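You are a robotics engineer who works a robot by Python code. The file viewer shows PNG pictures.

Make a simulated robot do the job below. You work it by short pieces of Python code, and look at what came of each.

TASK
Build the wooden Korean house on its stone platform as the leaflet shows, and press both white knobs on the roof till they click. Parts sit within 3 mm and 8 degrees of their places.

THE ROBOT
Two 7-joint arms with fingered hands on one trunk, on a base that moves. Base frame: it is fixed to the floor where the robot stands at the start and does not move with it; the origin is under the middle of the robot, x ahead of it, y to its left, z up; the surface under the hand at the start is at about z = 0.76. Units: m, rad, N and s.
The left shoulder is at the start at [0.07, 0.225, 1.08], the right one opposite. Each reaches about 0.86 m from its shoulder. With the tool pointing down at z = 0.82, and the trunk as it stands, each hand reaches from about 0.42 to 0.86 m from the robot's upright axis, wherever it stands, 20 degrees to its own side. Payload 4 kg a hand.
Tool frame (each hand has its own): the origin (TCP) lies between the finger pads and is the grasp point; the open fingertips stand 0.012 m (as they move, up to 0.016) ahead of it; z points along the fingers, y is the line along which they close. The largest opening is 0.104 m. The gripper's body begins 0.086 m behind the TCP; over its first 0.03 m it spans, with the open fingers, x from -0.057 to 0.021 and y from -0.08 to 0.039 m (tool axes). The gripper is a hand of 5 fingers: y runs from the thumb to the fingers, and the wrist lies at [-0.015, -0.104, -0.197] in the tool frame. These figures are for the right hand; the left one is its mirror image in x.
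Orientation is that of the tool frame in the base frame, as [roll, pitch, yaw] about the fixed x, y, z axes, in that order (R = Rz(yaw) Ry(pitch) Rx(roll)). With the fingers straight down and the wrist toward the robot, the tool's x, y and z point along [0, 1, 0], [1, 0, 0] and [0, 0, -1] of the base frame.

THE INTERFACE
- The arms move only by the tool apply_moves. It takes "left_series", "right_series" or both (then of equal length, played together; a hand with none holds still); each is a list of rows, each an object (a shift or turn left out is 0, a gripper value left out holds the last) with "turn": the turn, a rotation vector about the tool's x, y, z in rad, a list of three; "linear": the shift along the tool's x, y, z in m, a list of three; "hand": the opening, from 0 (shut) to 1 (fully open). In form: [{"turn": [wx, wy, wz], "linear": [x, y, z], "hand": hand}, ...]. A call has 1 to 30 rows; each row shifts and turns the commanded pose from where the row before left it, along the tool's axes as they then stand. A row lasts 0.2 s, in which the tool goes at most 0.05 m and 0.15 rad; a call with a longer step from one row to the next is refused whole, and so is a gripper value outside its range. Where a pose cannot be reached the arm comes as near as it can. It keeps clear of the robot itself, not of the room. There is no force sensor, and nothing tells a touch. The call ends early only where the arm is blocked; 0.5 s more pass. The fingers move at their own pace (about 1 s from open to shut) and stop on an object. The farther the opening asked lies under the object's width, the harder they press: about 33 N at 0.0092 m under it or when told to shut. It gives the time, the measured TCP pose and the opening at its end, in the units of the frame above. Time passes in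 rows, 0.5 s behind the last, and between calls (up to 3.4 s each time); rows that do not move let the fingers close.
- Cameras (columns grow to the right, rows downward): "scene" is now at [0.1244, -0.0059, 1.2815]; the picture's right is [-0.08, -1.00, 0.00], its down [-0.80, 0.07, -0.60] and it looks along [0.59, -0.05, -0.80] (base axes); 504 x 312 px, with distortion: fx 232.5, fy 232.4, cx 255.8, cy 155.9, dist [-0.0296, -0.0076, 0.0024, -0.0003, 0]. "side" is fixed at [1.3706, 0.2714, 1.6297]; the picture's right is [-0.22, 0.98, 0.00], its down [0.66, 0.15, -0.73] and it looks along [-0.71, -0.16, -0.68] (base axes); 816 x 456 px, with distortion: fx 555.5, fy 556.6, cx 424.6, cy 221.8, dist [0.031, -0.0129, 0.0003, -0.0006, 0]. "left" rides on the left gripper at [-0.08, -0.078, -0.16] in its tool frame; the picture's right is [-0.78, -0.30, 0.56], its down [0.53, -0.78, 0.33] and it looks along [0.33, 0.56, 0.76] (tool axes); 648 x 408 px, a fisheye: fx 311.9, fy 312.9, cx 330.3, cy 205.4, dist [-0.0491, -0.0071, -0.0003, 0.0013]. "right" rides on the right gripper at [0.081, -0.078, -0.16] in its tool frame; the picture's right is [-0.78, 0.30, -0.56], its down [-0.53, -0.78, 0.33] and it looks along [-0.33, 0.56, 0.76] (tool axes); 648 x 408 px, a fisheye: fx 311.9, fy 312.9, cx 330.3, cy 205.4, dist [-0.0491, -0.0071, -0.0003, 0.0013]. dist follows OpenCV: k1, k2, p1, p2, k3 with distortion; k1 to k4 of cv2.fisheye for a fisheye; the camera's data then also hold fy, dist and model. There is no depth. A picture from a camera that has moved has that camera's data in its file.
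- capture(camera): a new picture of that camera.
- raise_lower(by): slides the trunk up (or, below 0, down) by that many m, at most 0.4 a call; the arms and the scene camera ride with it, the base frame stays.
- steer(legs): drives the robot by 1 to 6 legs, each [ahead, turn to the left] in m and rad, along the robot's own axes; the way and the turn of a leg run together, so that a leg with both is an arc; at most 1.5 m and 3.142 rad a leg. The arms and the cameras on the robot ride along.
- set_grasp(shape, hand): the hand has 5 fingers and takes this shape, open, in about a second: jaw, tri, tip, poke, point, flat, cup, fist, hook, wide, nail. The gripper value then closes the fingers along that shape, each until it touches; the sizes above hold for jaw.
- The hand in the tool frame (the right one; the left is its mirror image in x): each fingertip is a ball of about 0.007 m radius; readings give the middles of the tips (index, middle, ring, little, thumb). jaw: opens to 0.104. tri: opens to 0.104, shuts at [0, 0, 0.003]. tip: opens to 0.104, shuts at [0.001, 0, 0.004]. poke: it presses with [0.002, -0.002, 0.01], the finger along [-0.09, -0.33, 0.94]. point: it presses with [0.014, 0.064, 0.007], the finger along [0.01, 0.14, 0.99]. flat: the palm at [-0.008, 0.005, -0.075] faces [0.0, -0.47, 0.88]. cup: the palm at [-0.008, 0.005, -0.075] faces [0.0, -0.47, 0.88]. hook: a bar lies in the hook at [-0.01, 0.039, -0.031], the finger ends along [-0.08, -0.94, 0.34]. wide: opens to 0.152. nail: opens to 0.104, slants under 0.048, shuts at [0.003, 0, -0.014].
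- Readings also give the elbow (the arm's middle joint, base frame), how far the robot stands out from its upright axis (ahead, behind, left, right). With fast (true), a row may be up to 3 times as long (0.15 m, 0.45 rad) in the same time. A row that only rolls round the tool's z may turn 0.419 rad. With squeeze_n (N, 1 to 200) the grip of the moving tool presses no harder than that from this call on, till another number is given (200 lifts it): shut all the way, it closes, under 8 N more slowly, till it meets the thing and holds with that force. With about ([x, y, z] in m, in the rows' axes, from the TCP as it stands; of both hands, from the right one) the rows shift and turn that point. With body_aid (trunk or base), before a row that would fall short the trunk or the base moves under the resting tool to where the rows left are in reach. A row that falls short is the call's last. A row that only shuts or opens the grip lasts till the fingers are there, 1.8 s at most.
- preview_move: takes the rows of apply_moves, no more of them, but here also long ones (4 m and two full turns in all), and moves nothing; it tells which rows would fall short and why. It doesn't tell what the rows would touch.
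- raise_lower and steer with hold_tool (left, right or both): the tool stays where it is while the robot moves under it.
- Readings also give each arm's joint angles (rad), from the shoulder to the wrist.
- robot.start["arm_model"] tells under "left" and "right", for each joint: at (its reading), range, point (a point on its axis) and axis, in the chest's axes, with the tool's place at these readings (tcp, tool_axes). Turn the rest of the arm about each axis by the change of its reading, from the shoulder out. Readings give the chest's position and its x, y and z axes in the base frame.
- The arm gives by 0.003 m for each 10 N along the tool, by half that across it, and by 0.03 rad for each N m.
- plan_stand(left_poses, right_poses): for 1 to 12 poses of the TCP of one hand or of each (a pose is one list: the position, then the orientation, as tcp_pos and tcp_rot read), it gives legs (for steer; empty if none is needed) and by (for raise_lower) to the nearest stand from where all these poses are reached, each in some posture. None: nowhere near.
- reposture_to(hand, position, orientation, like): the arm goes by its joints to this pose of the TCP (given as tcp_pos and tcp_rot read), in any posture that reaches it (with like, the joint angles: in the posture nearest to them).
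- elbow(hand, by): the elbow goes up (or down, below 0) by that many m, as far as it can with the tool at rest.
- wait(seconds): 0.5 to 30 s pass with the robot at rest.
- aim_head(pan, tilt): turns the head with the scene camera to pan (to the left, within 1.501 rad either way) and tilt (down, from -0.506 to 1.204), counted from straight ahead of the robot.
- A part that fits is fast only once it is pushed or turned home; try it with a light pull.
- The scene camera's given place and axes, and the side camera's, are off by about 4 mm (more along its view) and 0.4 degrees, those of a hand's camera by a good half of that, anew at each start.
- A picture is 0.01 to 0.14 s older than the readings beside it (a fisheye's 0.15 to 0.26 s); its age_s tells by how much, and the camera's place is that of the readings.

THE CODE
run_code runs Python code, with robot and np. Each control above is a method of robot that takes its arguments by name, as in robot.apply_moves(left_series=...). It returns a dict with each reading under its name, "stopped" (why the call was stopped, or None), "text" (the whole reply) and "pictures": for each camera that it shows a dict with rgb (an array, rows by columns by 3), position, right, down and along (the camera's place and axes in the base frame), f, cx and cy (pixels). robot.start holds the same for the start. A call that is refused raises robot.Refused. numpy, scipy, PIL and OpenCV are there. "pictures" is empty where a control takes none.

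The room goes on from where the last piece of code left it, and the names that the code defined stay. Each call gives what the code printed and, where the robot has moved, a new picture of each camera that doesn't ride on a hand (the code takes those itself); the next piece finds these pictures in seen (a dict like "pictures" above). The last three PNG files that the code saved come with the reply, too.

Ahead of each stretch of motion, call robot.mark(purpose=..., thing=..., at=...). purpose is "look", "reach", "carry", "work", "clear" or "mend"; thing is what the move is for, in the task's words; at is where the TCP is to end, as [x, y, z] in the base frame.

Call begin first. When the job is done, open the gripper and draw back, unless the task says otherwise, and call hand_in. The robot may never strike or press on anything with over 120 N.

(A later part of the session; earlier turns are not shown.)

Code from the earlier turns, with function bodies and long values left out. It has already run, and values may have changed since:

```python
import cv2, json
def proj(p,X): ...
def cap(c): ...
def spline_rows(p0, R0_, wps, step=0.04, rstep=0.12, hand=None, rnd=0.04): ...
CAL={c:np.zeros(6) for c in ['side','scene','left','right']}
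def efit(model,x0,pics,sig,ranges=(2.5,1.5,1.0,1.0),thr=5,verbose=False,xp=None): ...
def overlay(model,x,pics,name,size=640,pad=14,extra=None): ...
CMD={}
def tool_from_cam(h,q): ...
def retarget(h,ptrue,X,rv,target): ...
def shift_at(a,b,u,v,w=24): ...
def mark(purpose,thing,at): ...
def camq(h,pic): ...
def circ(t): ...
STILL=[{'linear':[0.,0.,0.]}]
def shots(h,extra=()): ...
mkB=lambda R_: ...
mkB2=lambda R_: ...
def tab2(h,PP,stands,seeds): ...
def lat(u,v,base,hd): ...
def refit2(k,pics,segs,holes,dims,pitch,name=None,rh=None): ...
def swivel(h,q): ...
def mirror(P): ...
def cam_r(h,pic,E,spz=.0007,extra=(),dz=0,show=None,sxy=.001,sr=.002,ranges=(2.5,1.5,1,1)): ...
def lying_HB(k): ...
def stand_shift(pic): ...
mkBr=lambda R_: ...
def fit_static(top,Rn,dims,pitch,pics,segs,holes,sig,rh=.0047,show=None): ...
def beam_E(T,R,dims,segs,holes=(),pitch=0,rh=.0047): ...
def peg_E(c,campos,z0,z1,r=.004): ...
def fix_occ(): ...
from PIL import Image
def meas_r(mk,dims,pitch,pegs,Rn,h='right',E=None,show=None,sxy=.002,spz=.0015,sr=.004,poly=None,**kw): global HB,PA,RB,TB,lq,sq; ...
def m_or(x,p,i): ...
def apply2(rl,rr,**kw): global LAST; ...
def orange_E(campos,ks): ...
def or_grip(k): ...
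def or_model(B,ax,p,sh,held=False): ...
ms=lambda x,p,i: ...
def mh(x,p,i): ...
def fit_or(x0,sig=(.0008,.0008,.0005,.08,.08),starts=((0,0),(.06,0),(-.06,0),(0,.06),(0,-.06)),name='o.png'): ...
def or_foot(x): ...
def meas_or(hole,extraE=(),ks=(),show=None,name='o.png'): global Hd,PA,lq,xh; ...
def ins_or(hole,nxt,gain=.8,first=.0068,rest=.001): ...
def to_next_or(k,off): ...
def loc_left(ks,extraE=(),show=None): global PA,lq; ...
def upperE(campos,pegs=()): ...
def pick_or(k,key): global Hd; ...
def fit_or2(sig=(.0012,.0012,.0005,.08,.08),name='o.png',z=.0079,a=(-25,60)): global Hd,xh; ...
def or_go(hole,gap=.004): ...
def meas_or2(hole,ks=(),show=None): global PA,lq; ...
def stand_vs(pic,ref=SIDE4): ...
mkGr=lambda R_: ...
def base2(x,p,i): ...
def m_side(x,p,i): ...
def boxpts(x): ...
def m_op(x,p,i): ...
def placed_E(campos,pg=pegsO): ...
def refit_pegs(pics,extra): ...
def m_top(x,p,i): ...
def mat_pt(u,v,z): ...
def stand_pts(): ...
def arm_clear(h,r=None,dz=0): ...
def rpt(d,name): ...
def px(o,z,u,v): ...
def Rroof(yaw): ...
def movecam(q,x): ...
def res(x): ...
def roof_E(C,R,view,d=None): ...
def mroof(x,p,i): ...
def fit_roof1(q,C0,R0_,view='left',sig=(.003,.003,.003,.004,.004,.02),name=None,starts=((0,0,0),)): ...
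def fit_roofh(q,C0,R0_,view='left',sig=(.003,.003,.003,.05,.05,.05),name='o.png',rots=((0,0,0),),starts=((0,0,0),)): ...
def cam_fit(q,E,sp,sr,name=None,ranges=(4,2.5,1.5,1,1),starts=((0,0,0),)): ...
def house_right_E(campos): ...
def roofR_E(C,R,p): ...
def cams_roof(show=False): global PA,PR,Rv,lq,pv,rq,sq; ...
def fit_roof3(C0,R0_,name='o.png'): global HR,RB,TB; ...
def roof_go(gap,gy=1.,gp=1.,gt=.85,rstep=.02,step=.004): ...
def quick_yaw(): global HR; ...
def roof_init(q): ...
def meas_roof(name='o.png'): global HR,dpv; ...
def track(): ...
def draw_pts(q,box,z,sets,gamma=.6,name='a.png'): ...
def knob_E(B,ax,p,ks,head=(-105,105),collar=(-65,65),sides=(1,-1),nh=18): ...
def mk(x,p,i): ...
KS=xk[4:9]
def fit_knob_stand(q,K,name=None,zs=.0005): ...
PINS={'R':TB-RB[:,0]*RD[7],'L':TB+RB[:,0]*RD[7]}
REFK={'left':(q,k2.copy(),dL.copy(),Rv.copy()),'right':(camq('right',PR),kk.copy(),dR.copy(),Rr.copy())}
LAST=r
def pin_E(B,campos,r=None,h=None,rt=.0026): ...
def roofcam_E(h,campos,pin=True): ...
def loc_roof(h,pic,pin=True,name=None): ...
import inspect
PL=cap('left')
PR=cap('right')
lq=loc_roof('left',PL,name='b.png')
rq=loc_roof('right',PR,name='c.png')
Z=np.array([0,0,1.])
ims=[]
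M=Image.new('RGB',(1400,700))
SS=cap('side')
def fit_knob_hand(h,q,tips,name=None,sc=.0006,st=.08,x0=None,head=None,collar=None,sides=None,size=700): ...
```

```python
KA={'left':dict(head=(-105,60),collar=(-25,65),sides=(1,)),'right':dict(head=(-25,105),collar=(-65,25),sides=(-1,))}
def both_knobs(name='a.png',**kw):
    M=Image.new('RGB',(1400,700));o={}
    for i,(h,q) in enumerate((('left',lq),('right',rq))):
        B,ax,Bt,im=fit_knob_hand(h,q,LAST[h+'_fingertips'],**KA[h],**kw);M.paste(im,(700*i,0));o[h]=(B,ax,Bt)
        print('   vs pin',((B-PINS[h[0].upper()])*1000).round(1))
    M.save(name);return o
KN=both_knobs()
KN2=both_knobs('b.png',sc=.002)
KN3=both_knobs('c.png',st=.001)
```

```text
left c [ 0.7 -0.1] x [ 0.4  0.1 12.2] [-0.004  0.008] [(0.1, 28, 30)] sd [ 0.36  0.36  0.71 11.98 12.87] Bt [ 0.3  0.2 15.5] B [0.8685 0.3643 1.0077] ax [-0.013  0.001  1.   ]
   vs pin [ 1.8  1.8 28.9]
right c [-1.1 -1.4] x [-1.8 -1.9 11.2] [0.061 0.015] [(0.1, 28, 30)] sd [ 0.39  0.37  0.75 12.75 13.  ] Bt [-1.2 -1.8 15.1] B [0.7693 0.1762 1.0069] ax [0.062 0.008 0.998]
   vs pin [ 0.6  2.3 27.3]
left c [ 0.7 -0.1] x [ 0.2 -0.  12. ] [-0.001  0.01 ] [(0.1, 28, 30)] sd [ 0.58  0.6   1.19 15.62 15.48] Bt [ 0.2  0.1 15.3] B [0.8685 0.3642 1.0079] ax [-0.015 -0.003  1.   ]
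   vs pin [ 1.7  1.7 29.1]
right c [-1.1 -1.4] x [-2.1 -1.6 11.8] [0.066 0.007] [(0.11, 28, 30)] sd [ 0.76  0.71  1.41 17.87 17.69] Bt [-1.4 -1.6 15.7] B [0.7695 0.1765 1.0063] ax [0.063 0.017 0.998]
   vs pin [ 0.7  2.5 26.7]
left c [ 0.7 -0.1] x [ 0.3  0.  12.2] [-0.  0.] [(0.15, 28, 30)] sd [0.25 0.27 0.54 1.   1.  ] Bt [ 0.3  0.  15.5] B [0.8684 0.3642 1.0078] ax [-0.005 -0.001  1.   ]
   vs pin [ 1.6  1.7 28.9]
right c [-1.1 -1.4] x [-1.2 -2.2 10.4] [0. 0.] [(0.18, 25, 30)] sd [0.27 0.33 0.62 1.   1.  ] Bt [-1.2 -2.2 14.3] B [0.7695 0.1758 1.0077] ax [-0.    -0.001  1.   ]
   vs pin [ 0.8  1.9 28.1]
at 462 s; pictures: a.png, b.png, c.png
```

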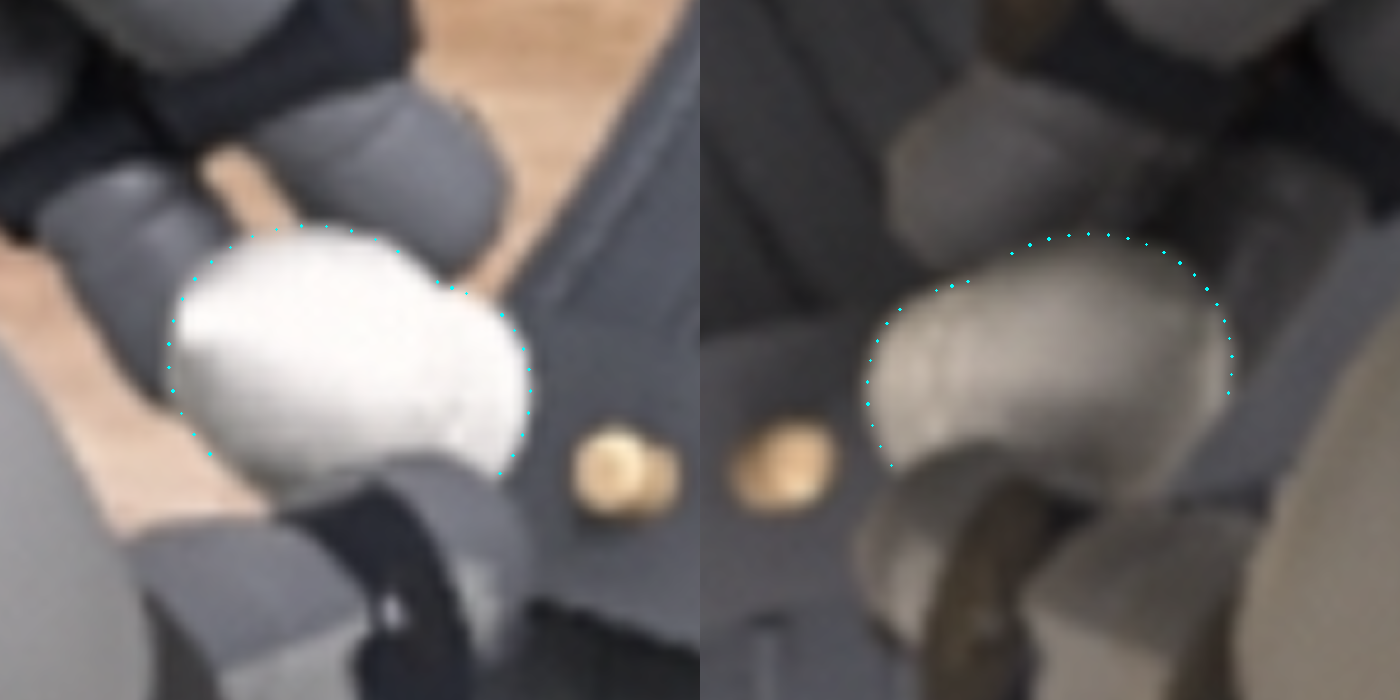

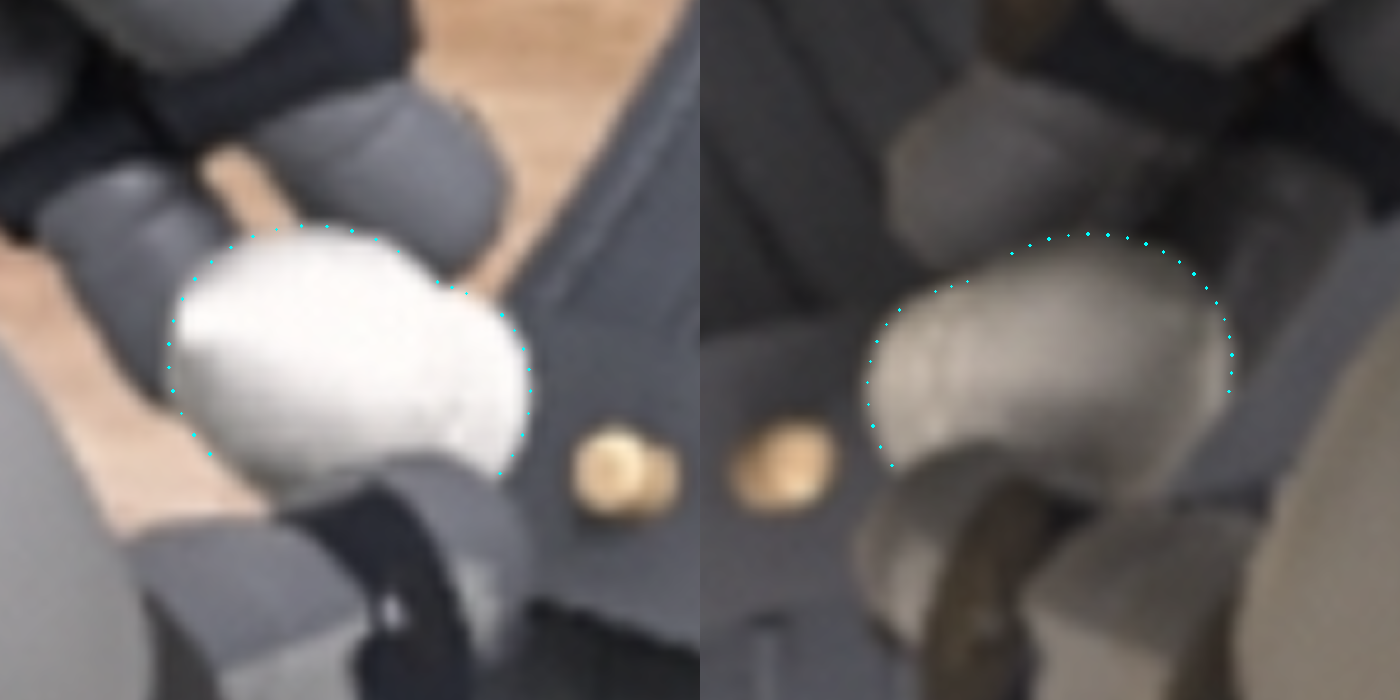

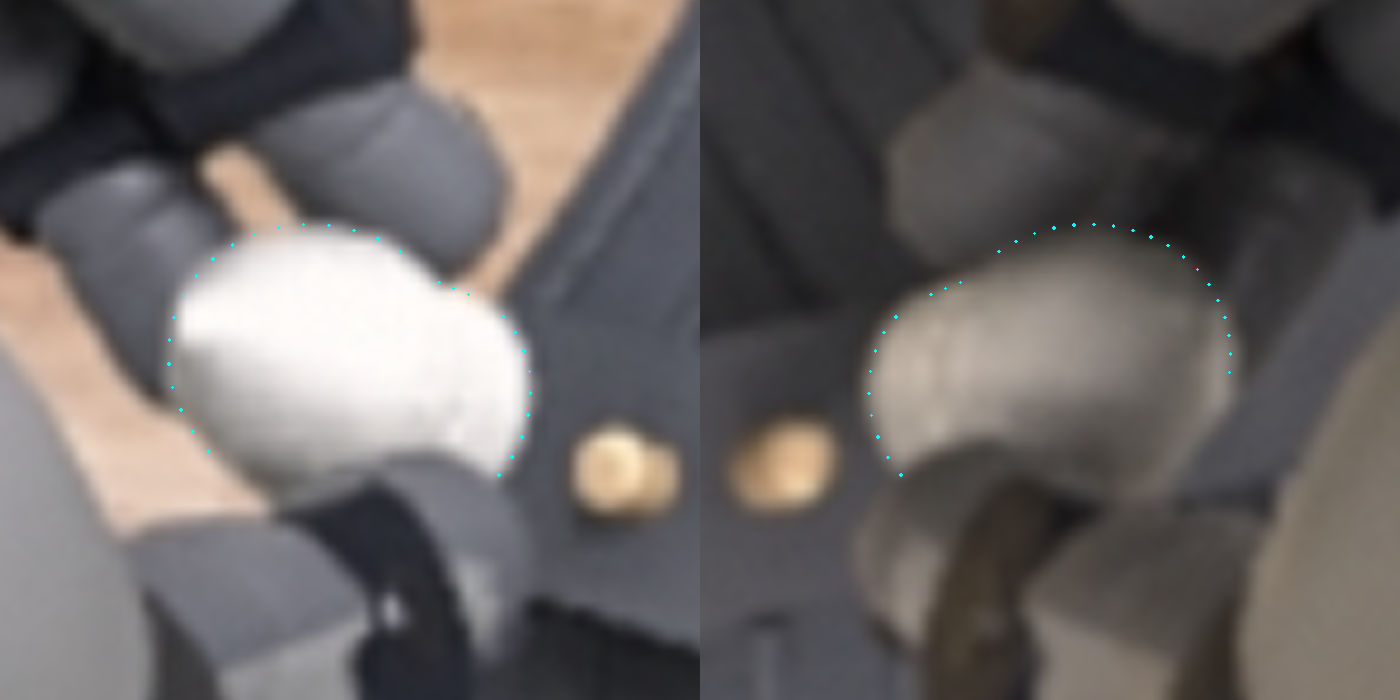

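```python
SC=cap('scene')
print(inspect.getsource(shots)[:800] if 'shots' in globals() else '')
sq=camq('side',SS) if 'side' in CAL else None
print(CAL.keys())
def crop(p,uv,w=40,s=700):
    xs=(np.arange(s)+.5)/s*w-w/2;U_,V_=np.meshgrid(uv[0]+xs,uv[1]+xs)
    return cv2.remap(p['rgb'],U_.astype(np.float32),V_.astype(np.float32),cv2.INTER_CUBIC)
ims=[]
for h in('right','left'):
    B,ax,_=KN[h];pin=PINS[h[0].upper()]
    m=lambda x,pp,i: np.r_[knob_E(B,ax,pp,KS,head=(-120,120),collar=(-90,90)),pin_E(pin,pp['position'])]
    ims.append(overlay(m,None,[sq],None,size=700,pad=8))
M=Image.new('RGB',(1400,700));M.paste(ims[0],(0,0));M.paste(ims[1],(700,0));M.save('a.png')
Image.fromarray(SC['rgb']).resize((1512,936),Image.LANCZOS).save('b.png')
```

```text
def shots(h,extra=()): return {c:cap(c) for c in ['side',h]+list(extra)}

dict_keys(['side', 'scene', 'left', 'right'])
at 462 s; pictures: a.png, b.png
```

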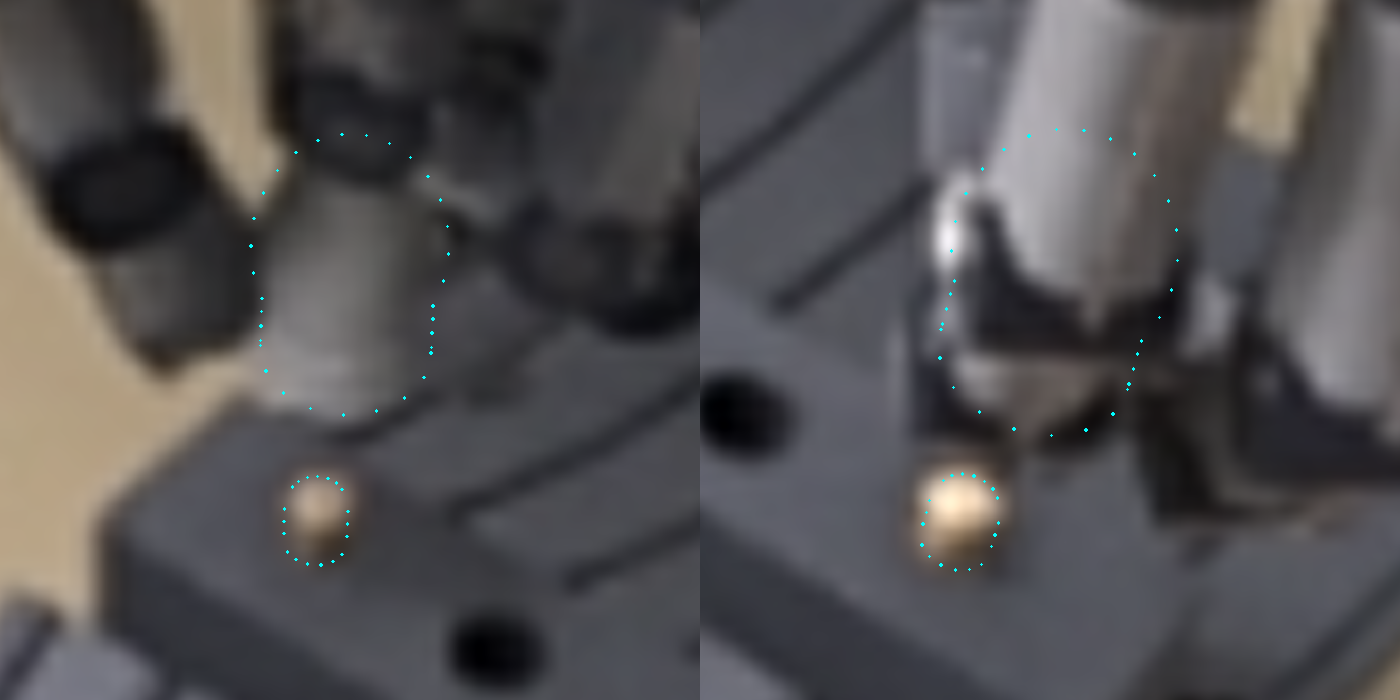

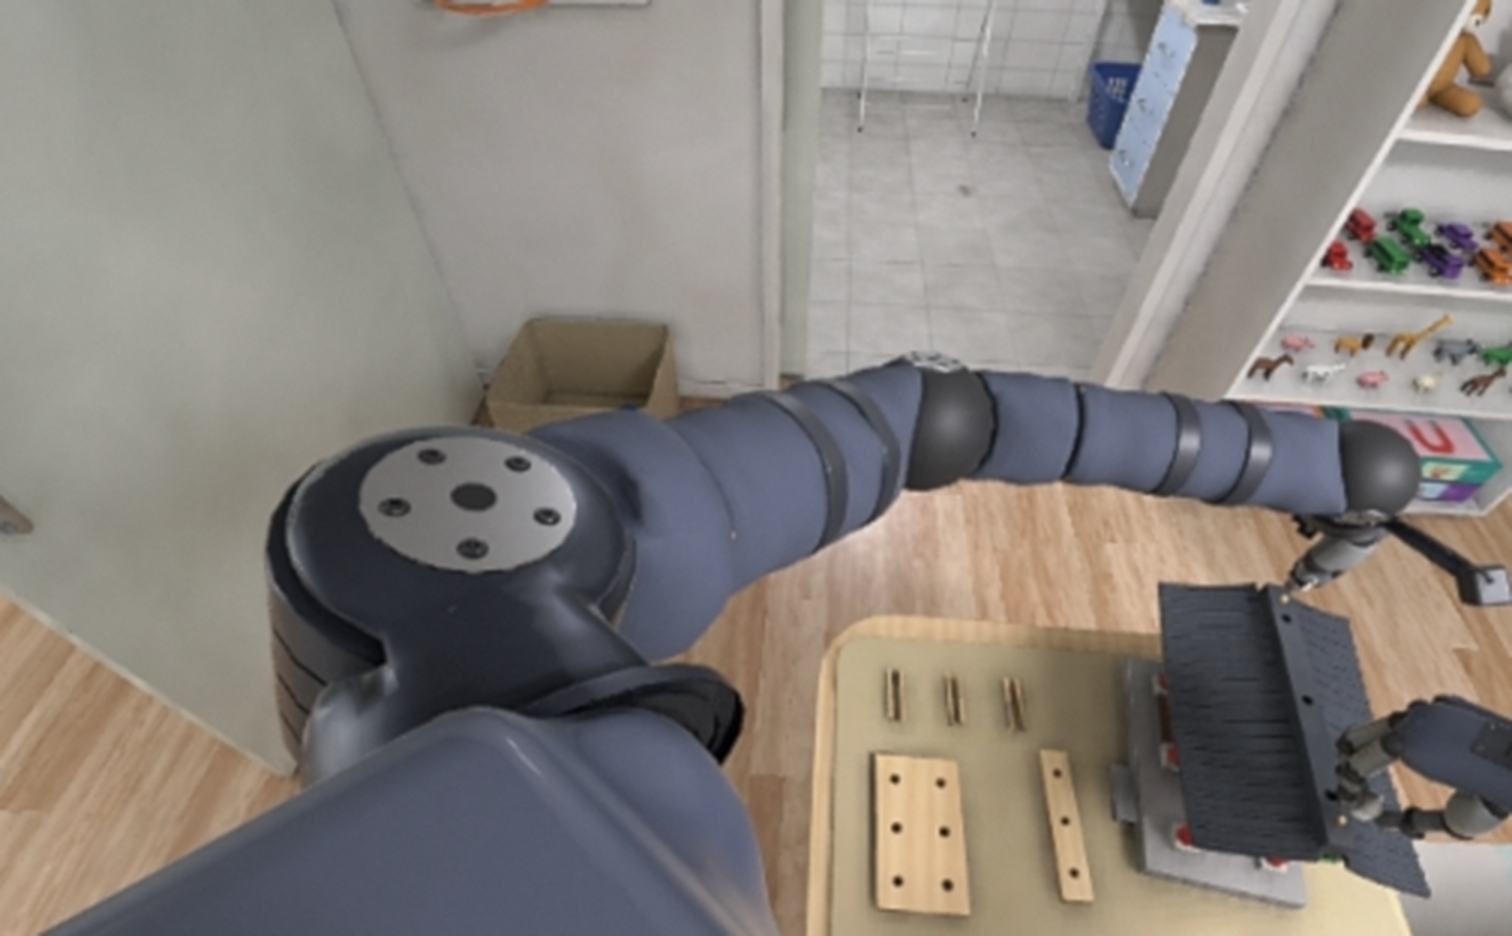

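```python
def knob_rows(h,q,B,ax,dz,gain=.8,rg=.8,step=.005,off=(0,0),first=.6):
    pin=PINS[h[0].upper()];p,R=tool_from_cam(h,q)
    tgt=np.r_[B[:2]+gain*(pin[:2]+np.array(off)-B[:2]),pin[2]+dz]
    p2,R2=retarget(h,p,B,np.cross(Z,ax)*rg,tgt);p0,R0=CMD[h]
    p1=np.r_[p2[:2],p0[2]+first*(p2[2]-p0[2])]
    return spline_rows(p0,R0,[(p1,R2)],step=step,rstep=.03,rnd=0)+spline_rows(p1,R2,[(p2,R2)],step=.003,rnd=0),p2
rl,pl=knob_rows('left',lq,*KN['left'][:2],.0095,rg=.5)
rr,pr=knob_rows('right',rq,*KN['right'][:2],.0095)
print(len(rl),len(rr),pl,pr)
mark('carry','both white knobs',pr)
n=max(len(rl),len(rr))
r=apply2(rl+[dict(STILL[0])]*(n-len(rl)+2),rr+[dict(STILL[0])]*(n-len(rr)+2))
def look_knobs(pin=False,**kw):
    global PL,PR,lq,rq,SS,sq,KN
    PL=cap('left');PR=cap('right');SS=cap('side');sq=camq('side',SS)
    lq=loc_roof('left',PL,pin=pin);rq=loc_roof('right',PR,pin=pin)
    KN=both_knobs('a.png',**kw)
    ims=[]
    for h in('right','left'):
        B,ax,_=KN[h];pin=PINS[h[0].upper()]
        m=lambda x,pp,i: np.r_[knob_E(B,ax,pp,KS,head=(-120,120),collar=(-90,90)),pin_E(pin,pp['position'])]
        ims.append(overlay(m,None,[sq],None,size=700,pad=8))
    M=Image.new('RGB',(1400,700));M.paste(ims[0],(0,0));M.paste(ims[1],(700,0));M.save('b.png')
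look_knobs()
```

```text
6 6 [0.86574827 0.36175247 1.00347834] [0.76732833 0.17324982 1.00370274]
left t 464.3 cmd [0.8657 0.3618 1.0035] dev(mm) [-0.3  0.6  0.7] rot [ 7. -6.  4.] open 0.0085 stopped None [1.13, 0.23, -1.26, 1.0, 0.66, -1.0, 0.78]
right t 464.3 cmd [0.7673 0.1732 1.0037] dev(mm) [0.1 1.  0.5] rot [ 1. -0.  2.] open 0.0098 stopped None [1.23, 0.55, -1.55, 1.35, 1.84, -0.92, -1.03]
left tcp shift [ 0.7  0.  -0.3] turn [-3.9  1.9  3.7] [(0.19, 60, 60)] sd [0.13 0.15 0.33 3.56 3.88 0.68]
right tcp shift [-0.8  1.  -0.9] turn [-0.1 -0.5  1.4] [(0.1, 112, 122)] sd [0.23 0.44 0.93 0.83 1.84 0.68]
left c [ 0.7 -0.1] x [ 0.6 -0.  12.2] [0.    0.025] [(0.14, 26, 30)] sd [ 0.36  0.36  0.73 12.3  13.39] Bt [ 0.6  0.3 15.5] B [0.8662 0.3631 0.9884] ax [-0.02  -0.011  1.   ]
   vs pin [-0.5  0.6  9.6]
right c [-1.1 -0.9] x [-1.6 -1.6 12.3] [ 0.052 -0.006] [(0.2, 27, 30)] sd [ 0.39  0.39  0.74 13.3  14.98] Bt [-1.  -1.7 15.9] B [0.769  0.1742 0.9876] ax [-0.004  0.02   1.   ]
   vs pin [0.3 0.2 8. ]
at 464 s; pictures: scene, side, a.png, b.png
```

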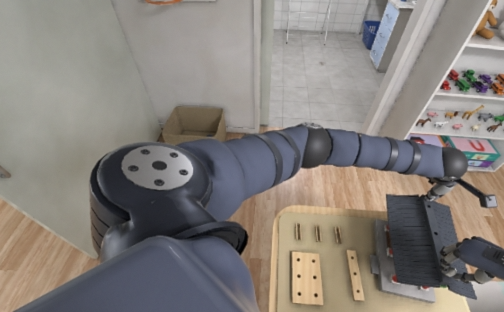

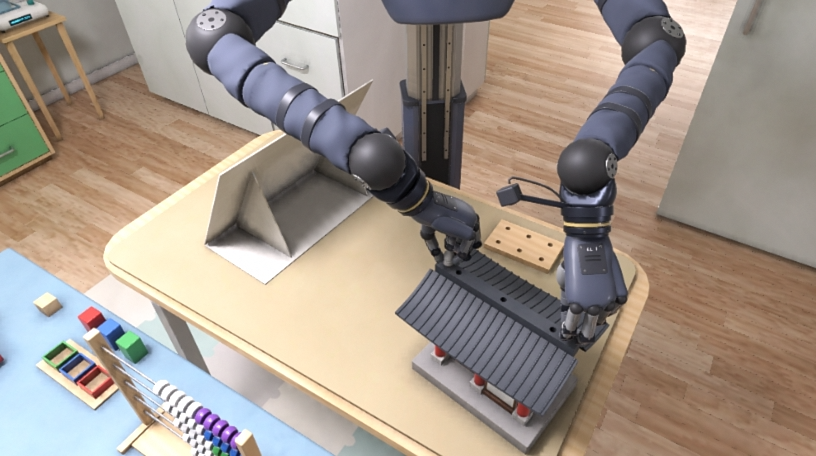

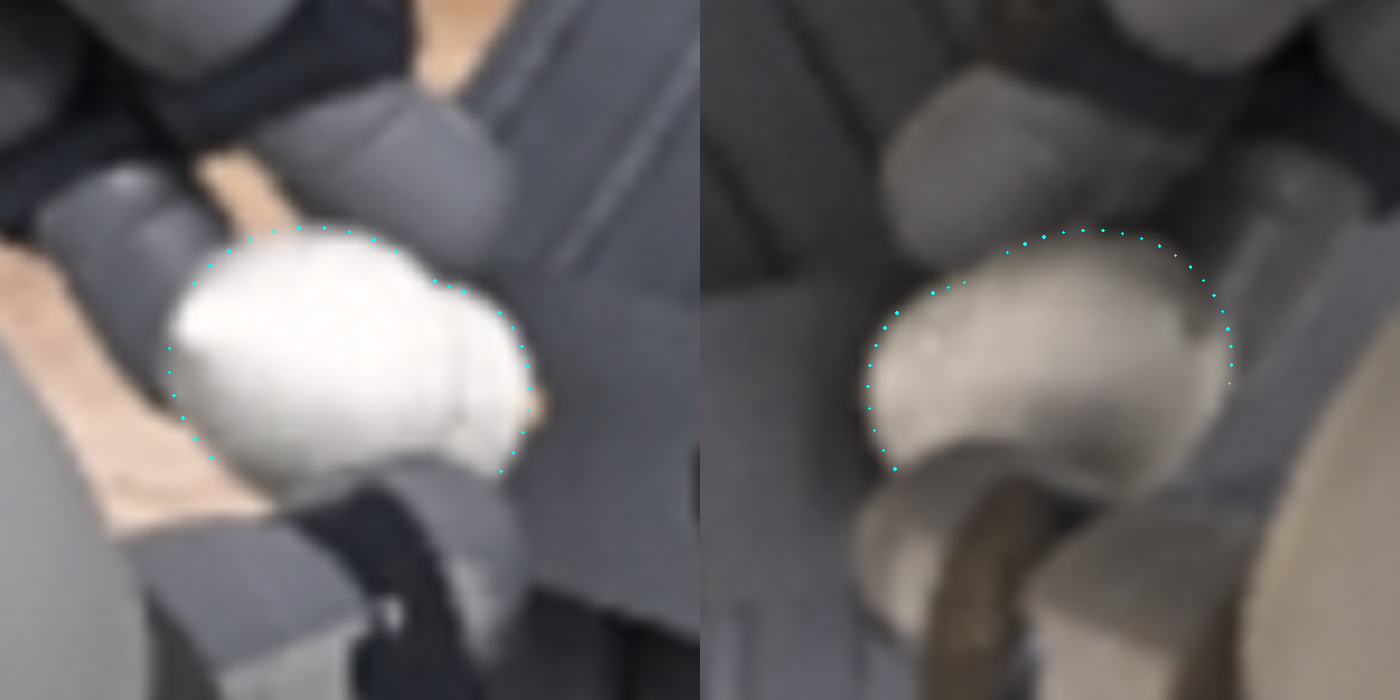

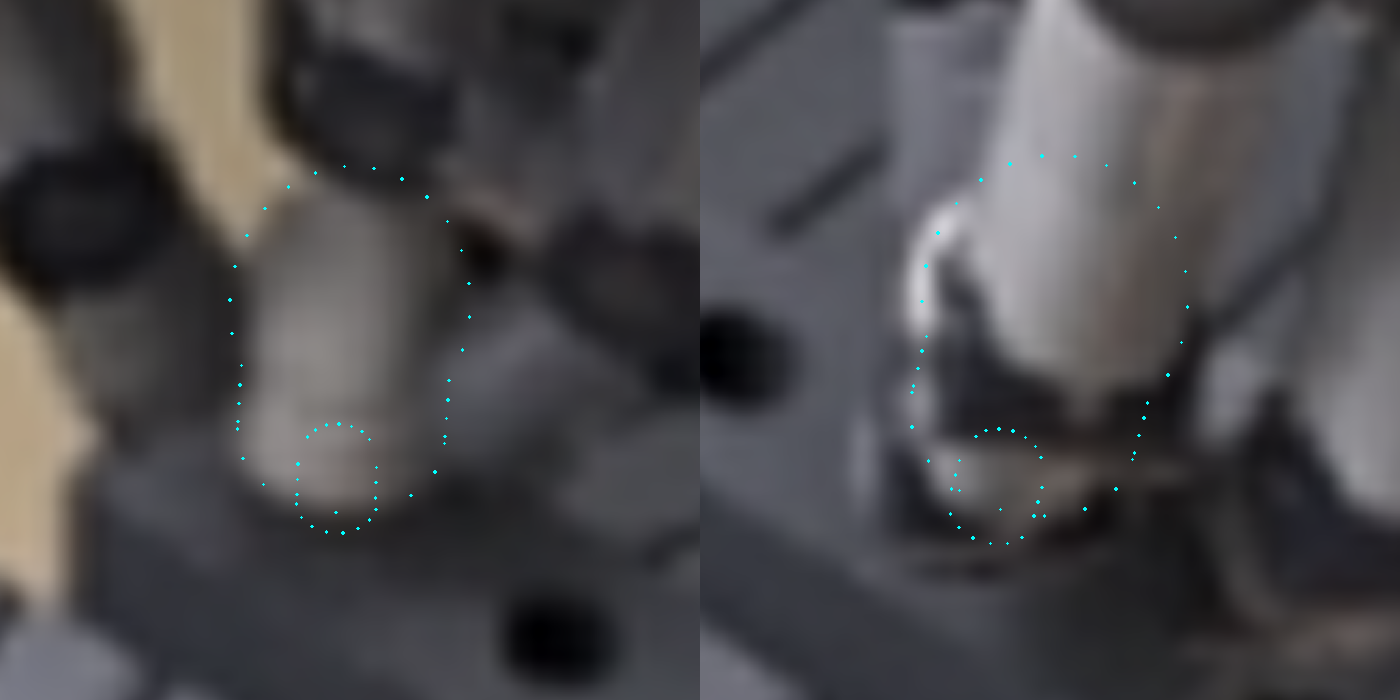

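```python
def shift_rows(h,d,n,drv=None):
    p0,R0=CMD[h];return [{'linear':[float(v) for v in R0.T@np.array(d)/n]} for _ in range(n)]
rl=shift_rows('left',[.0003,-.0004,-.002],1)+shift_rows('left',[0,0,-.0076],4)
rr=shift_rows('right',[0,0,-.001],1)+shift_rows('right',[0,0,-.0072],4)
mark('carry','both white knobs',CMD['right'][0]-Z*.008)
r=apply2(rl+[dict(STILL[0])]*2,rr+[dict(STILL[0])]*2)
look_knobs()
print(LAST['left_fingertips'],LAST['right_fingertips'])
```

```text
left t 465.8 cmd [0.866  0.3614 0.9939] dev(mm) [ 0.1 -0.1  0.8] rot [ 7. -6.  6.] open 0.0077 stopped None [1.11, 0.22, -1.27, 0.98, 0.65, -0.98, 0.78]
right t 465.8 cmd [0.7673 0.1732 0.9955] dev(mm) [-0.2 -0.   0.9] rot [ 2. -2.  1.] open 0.0097 stopped None [1.22, 0.55, -1.55, 1.34, 1.83, -0.91, -1.04]
left tcp shift [ 1.3  0.3 -0.3] turn [-4.2  2.1 -2.5] [(0.2, 60, 60)] sd [0.1  0.12 0.3  3.48 3.86 0.62]
right tcp shift [-1.5  1.9 -0.7] turn [-1.1 -0.5 -1.6] [(0.1, 116, 122)] sd [0.28 0.42 0.9  0.84 1.91 0.68]
left c [ 0.9 -0.1] x [ 0.8 -0.2 12.2] [-0.005  0.024] [(0.11, 30, 30)] sd [ 0.37  0.36  0.74 11.91 12.71] Bt [ 0.8  0.1 15.6] B [0.8672 0.3624 0.9788] ax [-0.019 -0.004  1.   ]
   vs pin [ 0.5 -0.1 -0. ]
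right c [-1.1 -0.9] x [-1.7 -1.5 12.2] [0.043 0.005] [(0.16, 28, 30)] sd [ 0.38  0.38  0.74 12.44 13.7 ] Bt [-1.2 -1.5 15.8] B [0.7681 0.1742 0.98  ] ax [-0.01   0.008  1.   ]
   vs pin [-0.6  0.3  0.4]
[[-0.0084, 0.0102, 0.0037], [0.0102, 0.0102, 0.0037], [0.0249, -0.0035, -0.0652], [0.0363, -0.0047, -0.0708], [0.0014, -0.0139, 0.0026]] [[0.0089, 0.0088, 0.0041], [-0.0092, 0.0104, 0.0045], [-0.0248, -0.0037, -0.0652], [-0.037, -0.0051, -0.0708], [0.0011, -0.0147, 0.0023]]
at 466 s; pictures: scene, side, a.png, b.png
```

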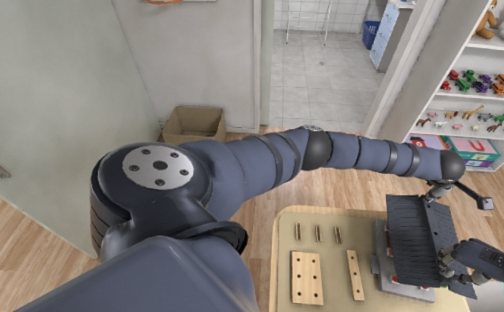

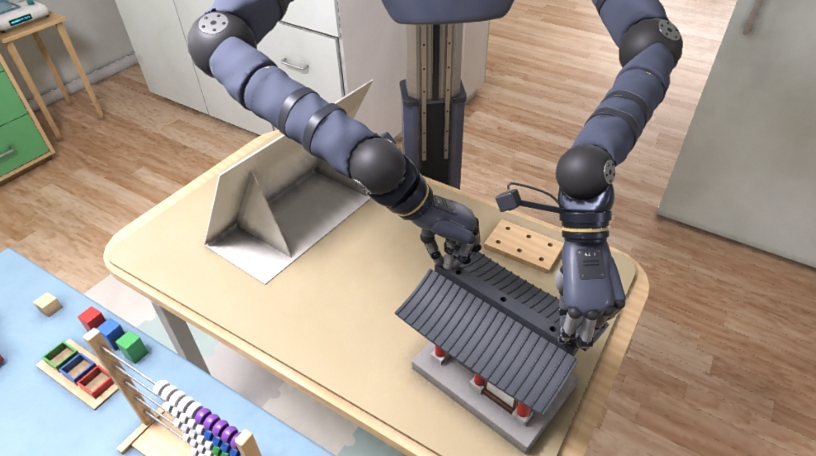

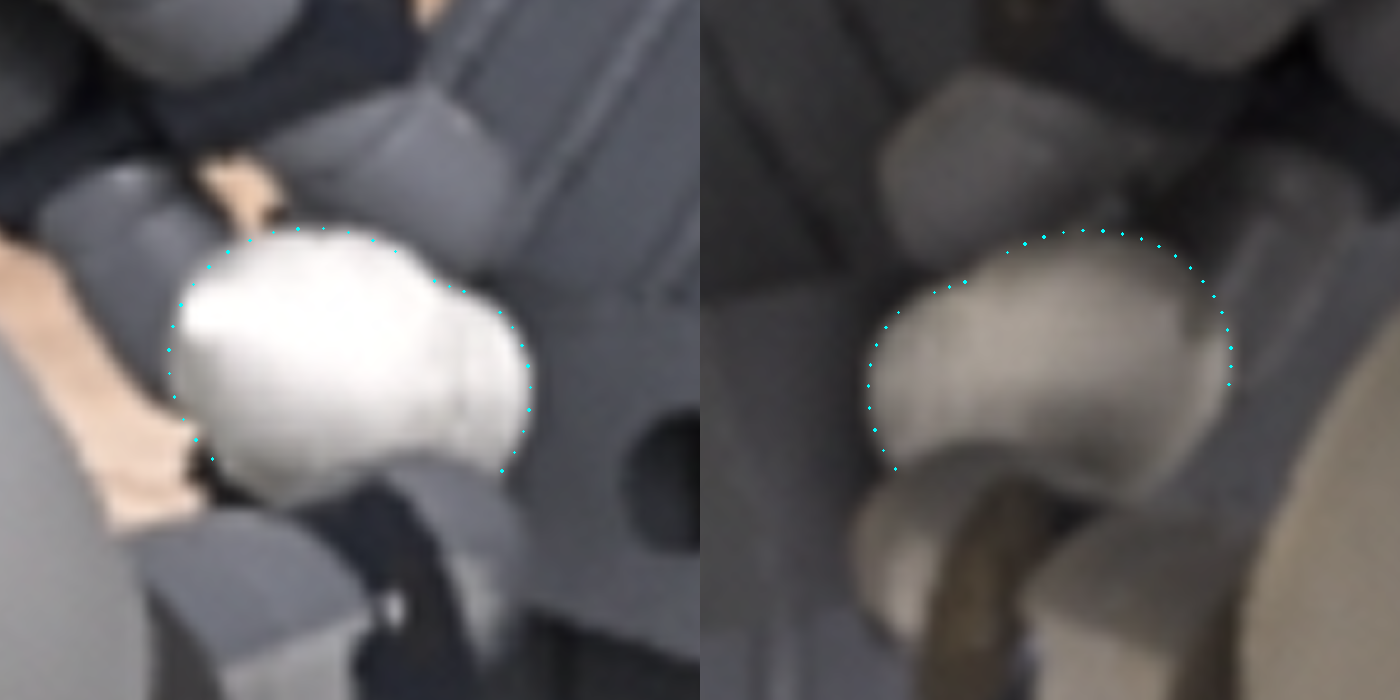

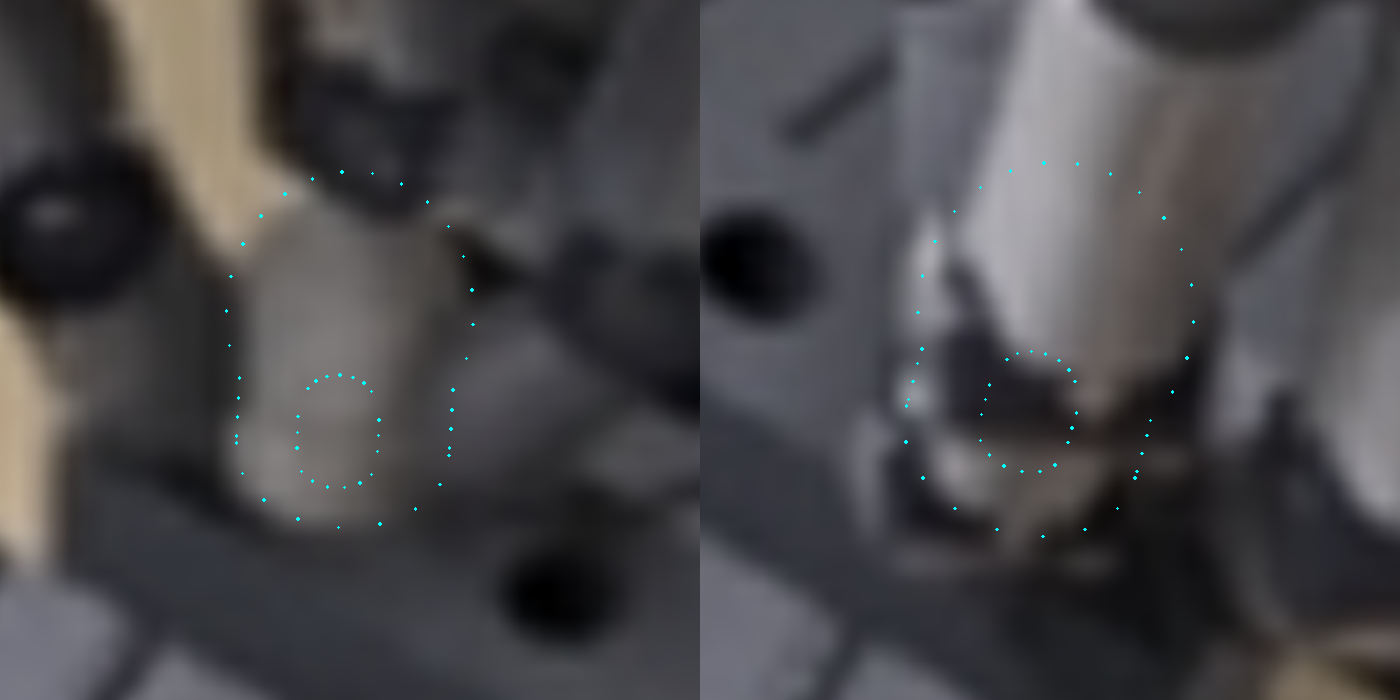

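```python
Z0={h:(CMD[h][0].copy(),KN[h][0].copy()) for h in('left','right')}
P0={'left':PL,'right':PR,'side':SS};Q0={'left':lq,'right':rq}
mark('work','both white knobs',CMD['right'][0]-Z*.006)
r=apply2(shift_rows('left',[0,0,-.006],4)+[dict(STILL[0])]*2,shift_rows('right',[0,0,-.006],4)+[dict(STILL[0])]*2,squeeze_n=17)
look_knobs()
print(LAST['left_fingertips'],LAST['right_fingertips']);print(r['text'][:600])
```

```text
left t 467.1 cmd [0.866  0.3614 0.9879] dev(mm) [0.4 1.1 5.2] rot [11. -9.  7.] open 0.0085 stopped None [1.11, 0.22, -1.27, 0.97, 0.64, -0.97, 0.78]
right t 467.1 cmd [0.7673 0.1732 0.9895] dev(mm) [0.6 0.4 5.2] rot [ 3. -2.  1.] open 0.0086 stopped None [1.21, 0.54, -1.54, 1.33, 1.83, -0.91, -1.05]
left tcp shift [ 0.6 -0.1 -1. ] turn [-3.9  2.   3.5] [(0.2, 59, 60)] sd [0.1  0.12 0.3  3.51 3.87 0.7 ]
right tcp shift [-1.8  1.8 -2.2] turn [-2.   0.  -1.2] [(0.11, 117, 122)] sd [0.32 0.41 0.91 0.84 2.06 0.7 ]
left c [0.7 0.2] x [ 0.5  0.2 12.1] [-0.016  0.016] [(0.11, 29, 30)] sd [ 0.37  0.36  0.72 12.48 13.52] Bt [ 0.3  0.4 15.3] B [0.8674 0.3627 0.9768] ax [-0.02   0.006  1.   ]
   vs pin [ 0.7  0.3 -2. ]
right c [-0.2 -0.4] x [-2.  -1.7 11.1] [ 0.035 -0.035] [(0.17, 24, 30)] sd [ 0.38  0.4   0.74 14.53 15.33] Bt [-1.6 -2.1 14.5] B [0.7691 0.1743 0.9782] ax [-0.03   0.039  0.999]
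   vs pin [ 0.4  0.3 -1.4]
[[-0.0088, 0.009, 0.004], [0.0094, 0.0097, 0.0038], [0.0249, -0.0035, -0.0652], [0.0363, -0.0047, -0.0708], [0.0001, -0.0127, 0.002]] [[0.0097, 0.0082, 0.0035], [-0.0091, 0.0093, 0.0044], [-0.0248, -0.0037, -0.0652], [-0.037, -0.0051, -0.0708], [0.0013, -0.0135, 0.0024]]
time: 467.1
left_tcp_pos: [0.87, 0.3639, 0.9932]
left_tcp_rot: [3.137, -0.01, 1.843]
left_opening: 0.0085
left_shape: tri
left_fingertips: [[-0.0088, 0.009, 0.004], [0.0094, 0.0097, 0.0038], [0.0249, -0.0035, -0.0652], [0.0363, -0.0047, -0.0708], [0.0001, -0.0127, 0.002]]
left_joint angles: [1.108, 0.22, -1.267, 0.967, 0.644, -0.967, 0.778]
left_elbow: [0.4719, 0.4386, 1.2293]
right_tcp_pos: [0.7721, 0.1746, 0.9948]
right_tcp_rot: [-3.131, 0.051, -2.753]
right_opening: 0.0086
right_shape: tri
right_fingertips: [[0.0097, 0.0082, 0.0035], [-0.0091, 0.0093, 0.0044], [-0.0248, -0.0037, -0.0652], [
at 467 s; pictures: scene, side, a.png, b.png
```

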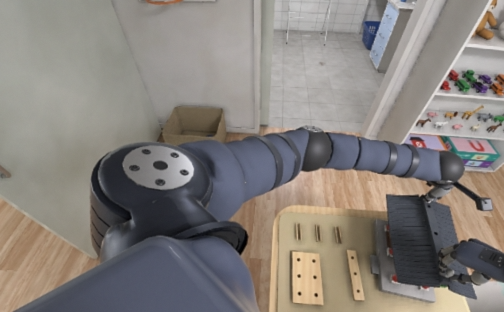

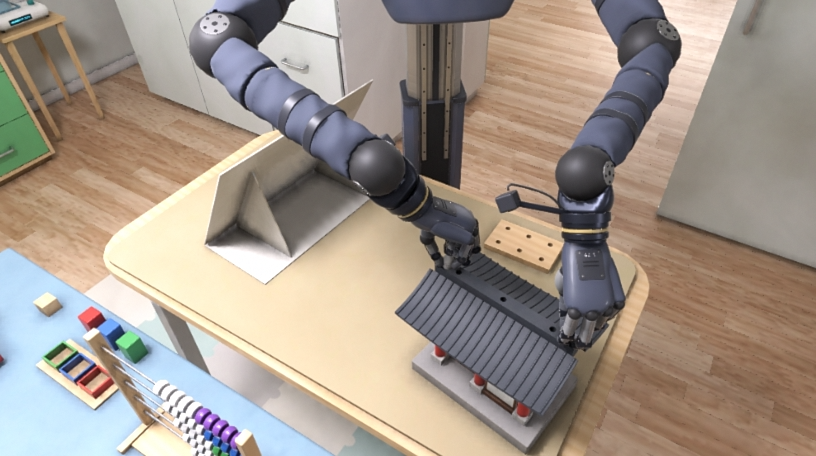

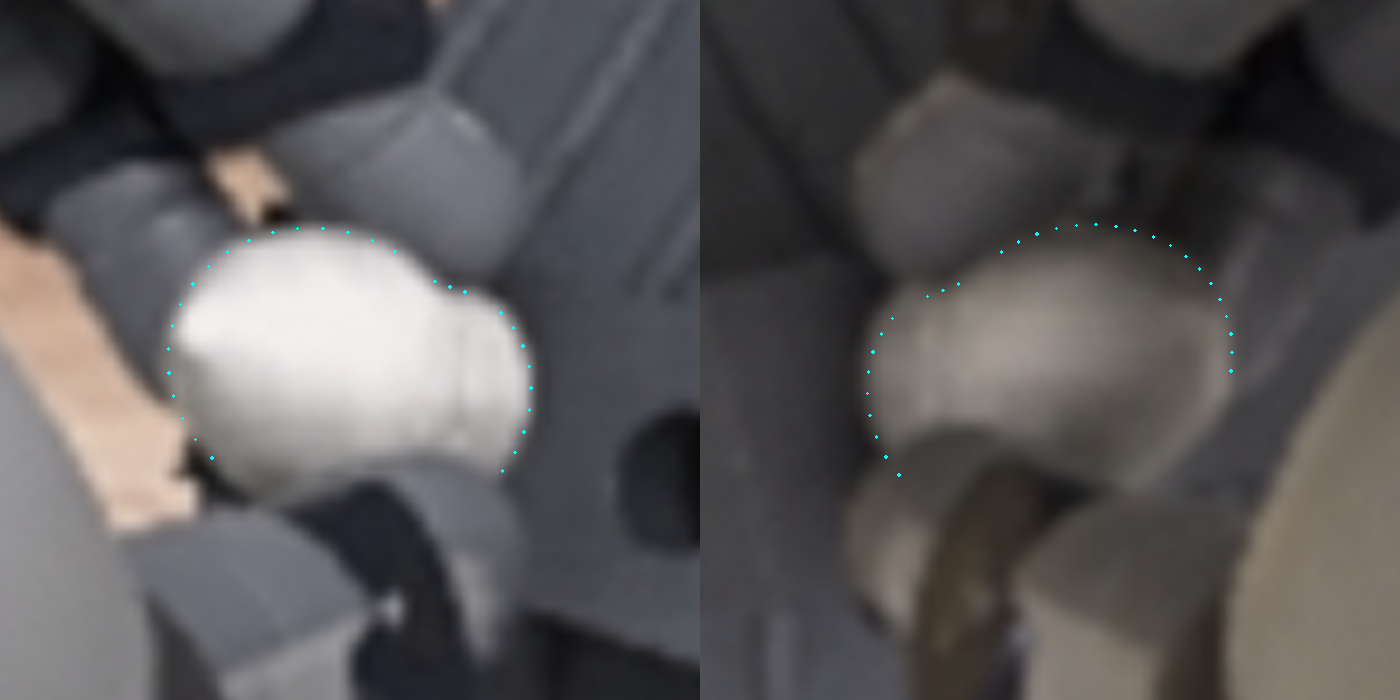

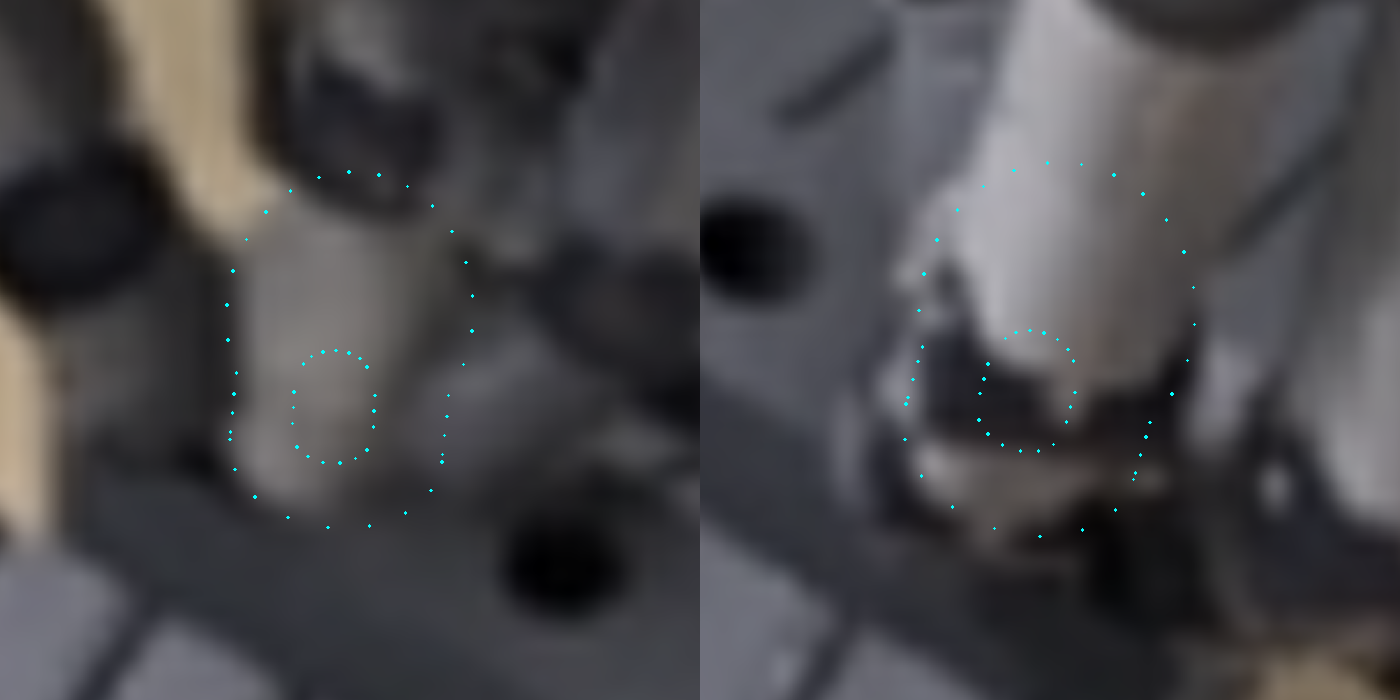

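```python
def knob_on_pin(h,q,name=None,sxy=.0002,st=.02):
    pin=PINS[h[0].upper()]
    def m(x,pp,i):
        a=np.array([x[3],x[4],1.]);return knob_E(pin+x[:3],a/np.linalg.norm(a),pp,KS,**KA[h])
    best=None
    for dz in(-.002,0,.002):
        x=efit(m,[0,0,dz,0,0],[q],[sxy,sxy,.005,st,st],ranges=(3,2,1,1),thr=4,xp=np.zeros(5));mm=efit.rms[0];s=(mm[0] or 1)+2*(1-mm[1]/mm[2])
        if best is None or s<best[0]: best=(s,x,efit.rms)
    x=best[1];print(h,'on pin',(x[:3]*1000).round(2),x[3:].round(3),best[2]);return x,overlay(m,x,[q],name,size=700,pad=25)
for h,q in(('left',lq),('right',rq)):
    knob_on_pin(h,Q0[h]);knob_on_pin(h,q)
```

```text
left on pin [ 0.27 -0.14  0.02] [-0.   -0.01] [(0.18, 29, 30)]
left on pin [ 0.2  -0.13 -1.15] [-0.01  -0.004] [(0.2, 29, 30)]
right on pin [-0.46  0.19  0.33] [-0.014  0.016] [(0.2, 29, 30)]
right on pin [ 0.03 -0.   -0.56] [-0.015  0.011] [(0.2, 23, 30)]
at 467 s; pictures: none, as the robot has not moved
```

```python
Q1={'left':lq,'right':rq};P1={'left':PL,'right':PR,'side':SS}
mark('work','both white knobs',CMD['right'][0]-Z*.005)
r=apply2(shift_rows('left',[0,0,-.005],3)+[dict(STILL[0])]*2,shift_rows('right',[0,0,-.005],3)+[dict(STILL[0])]*2)
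look_knobs()
for h,q in(('left',lq),('right',rq)): knob_on_pin(h,q)
print(LAST['left_fingertips'],LAST['right_fingertips'])
for uv in((450,300),(500,340),(540,385),(520,420)): print(uv,shift_at(P0['side']['rgb'],P1['side']['rgb'],*uv,w=18),shift_at(P0['side']['rgb'],SS['rgb'],*uv,w=18))
```

```text
left t 468.2 cmd [0.866  0.3614 0.9829] dev(mm) [-0.5  0.7  8.2] rot [ 3. -9.  6.] open 0.0096 stopped None [1.11, 0.22, -1.26, 0.96, 0.65, -0.96, 0.77]
right t 468.2 cmd [0.7673 0.1732 0.9845] dev(mm) [-0.1  1.1  7. ] rot [ 7. -4. -1.] open 0.0087 stopped None [1.21, 0.54, -1.54, 1.32, 1.83, -0.91, -1.05]
left tcp shift [1.3 0.4 0.7] turn [-3.4  1.7  4.3] [(0.2, 60, 60)] sd [0.09 0.11 0.29 3.46 3.86 0.65]
right tcp shift [-0.5  0.8 -1.1] turn [-0.9  1.7  0.3] [(0.1, 117, 122)] sd [0.28 0.42 0.87 0.86 1.94 0.68]
left c [-0.3  0.6] x [ 0.2  0.2 11.6] [-0.014  0.006] [(0.21, 30, 30)] sd [ 0.36  0.37  0.72 12.84 14.25] Bt [ 0.   0.3 14.6] B [0.8671 0.3626 0.9772] ax [-0.009  0.011  1.   ]
   vs pin [ 0.4  0.1 -1.6]
right c [-0.8 -0.4] x [-2.2 -1.8 11. ] [0.042 0.22 ] [(0.24, 28, 30)] sd [ 0.45  0.27  0.89 15.11 15.08] Bt [-1.7  0.6 14.4] B [0.7689 0.1765 0.9762] ax [ 0.07  -0.193  0.979]
   vs pin [ 0.1  2.5 -3.4]
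left on pin [ 0.09 -0.06 -1.13] [-0.006  0.002] [(0.19, 30, 30)]
right on pin [-0.09  0.05 -0.82] [0.005 0.005] [(0.18, 25, 30)]
[[-0.0108, 0.0087, 0.0031], [0.0094, 0.0097, 0.0038], [0.0249, -0.0035, -0.0652], [0.0363, -0.0047, -0.0708], [0.0001, -0.0127, 0.002]] [[0.0097, 0.0069, 0.0042], [-0.0091, 0.0093, 0.0044], [-0.0248, -0.0037, -0.0652], [-0.037, -0.0051, -0.0708], [0.0008, -0.0131, 0.0022]]
(450, 300) ([-0.019999999552965164, -0.1899999976158142], 0.991) ([0.029999999329447746, -0.41999998688697815], 0.963)
(500, 340) ([-0.0, -0.3199999928474426], 0.936) ([0.09000000357627869, -0.6600000262260437], 0.975)
(540, 385) ([0.23000000417232513, -0.7300000190734863], 0.942) ([-0.05000000074505806, -0.800000011920929], 0.979)
(520, 420) ([-0.05000000074505806, 0.019999999552965164], 0.998) ([-0.05999999865889549, 0.009999999776482582], 0.997)
at 468 s; pictures: scene, side, a.png, b.png
```

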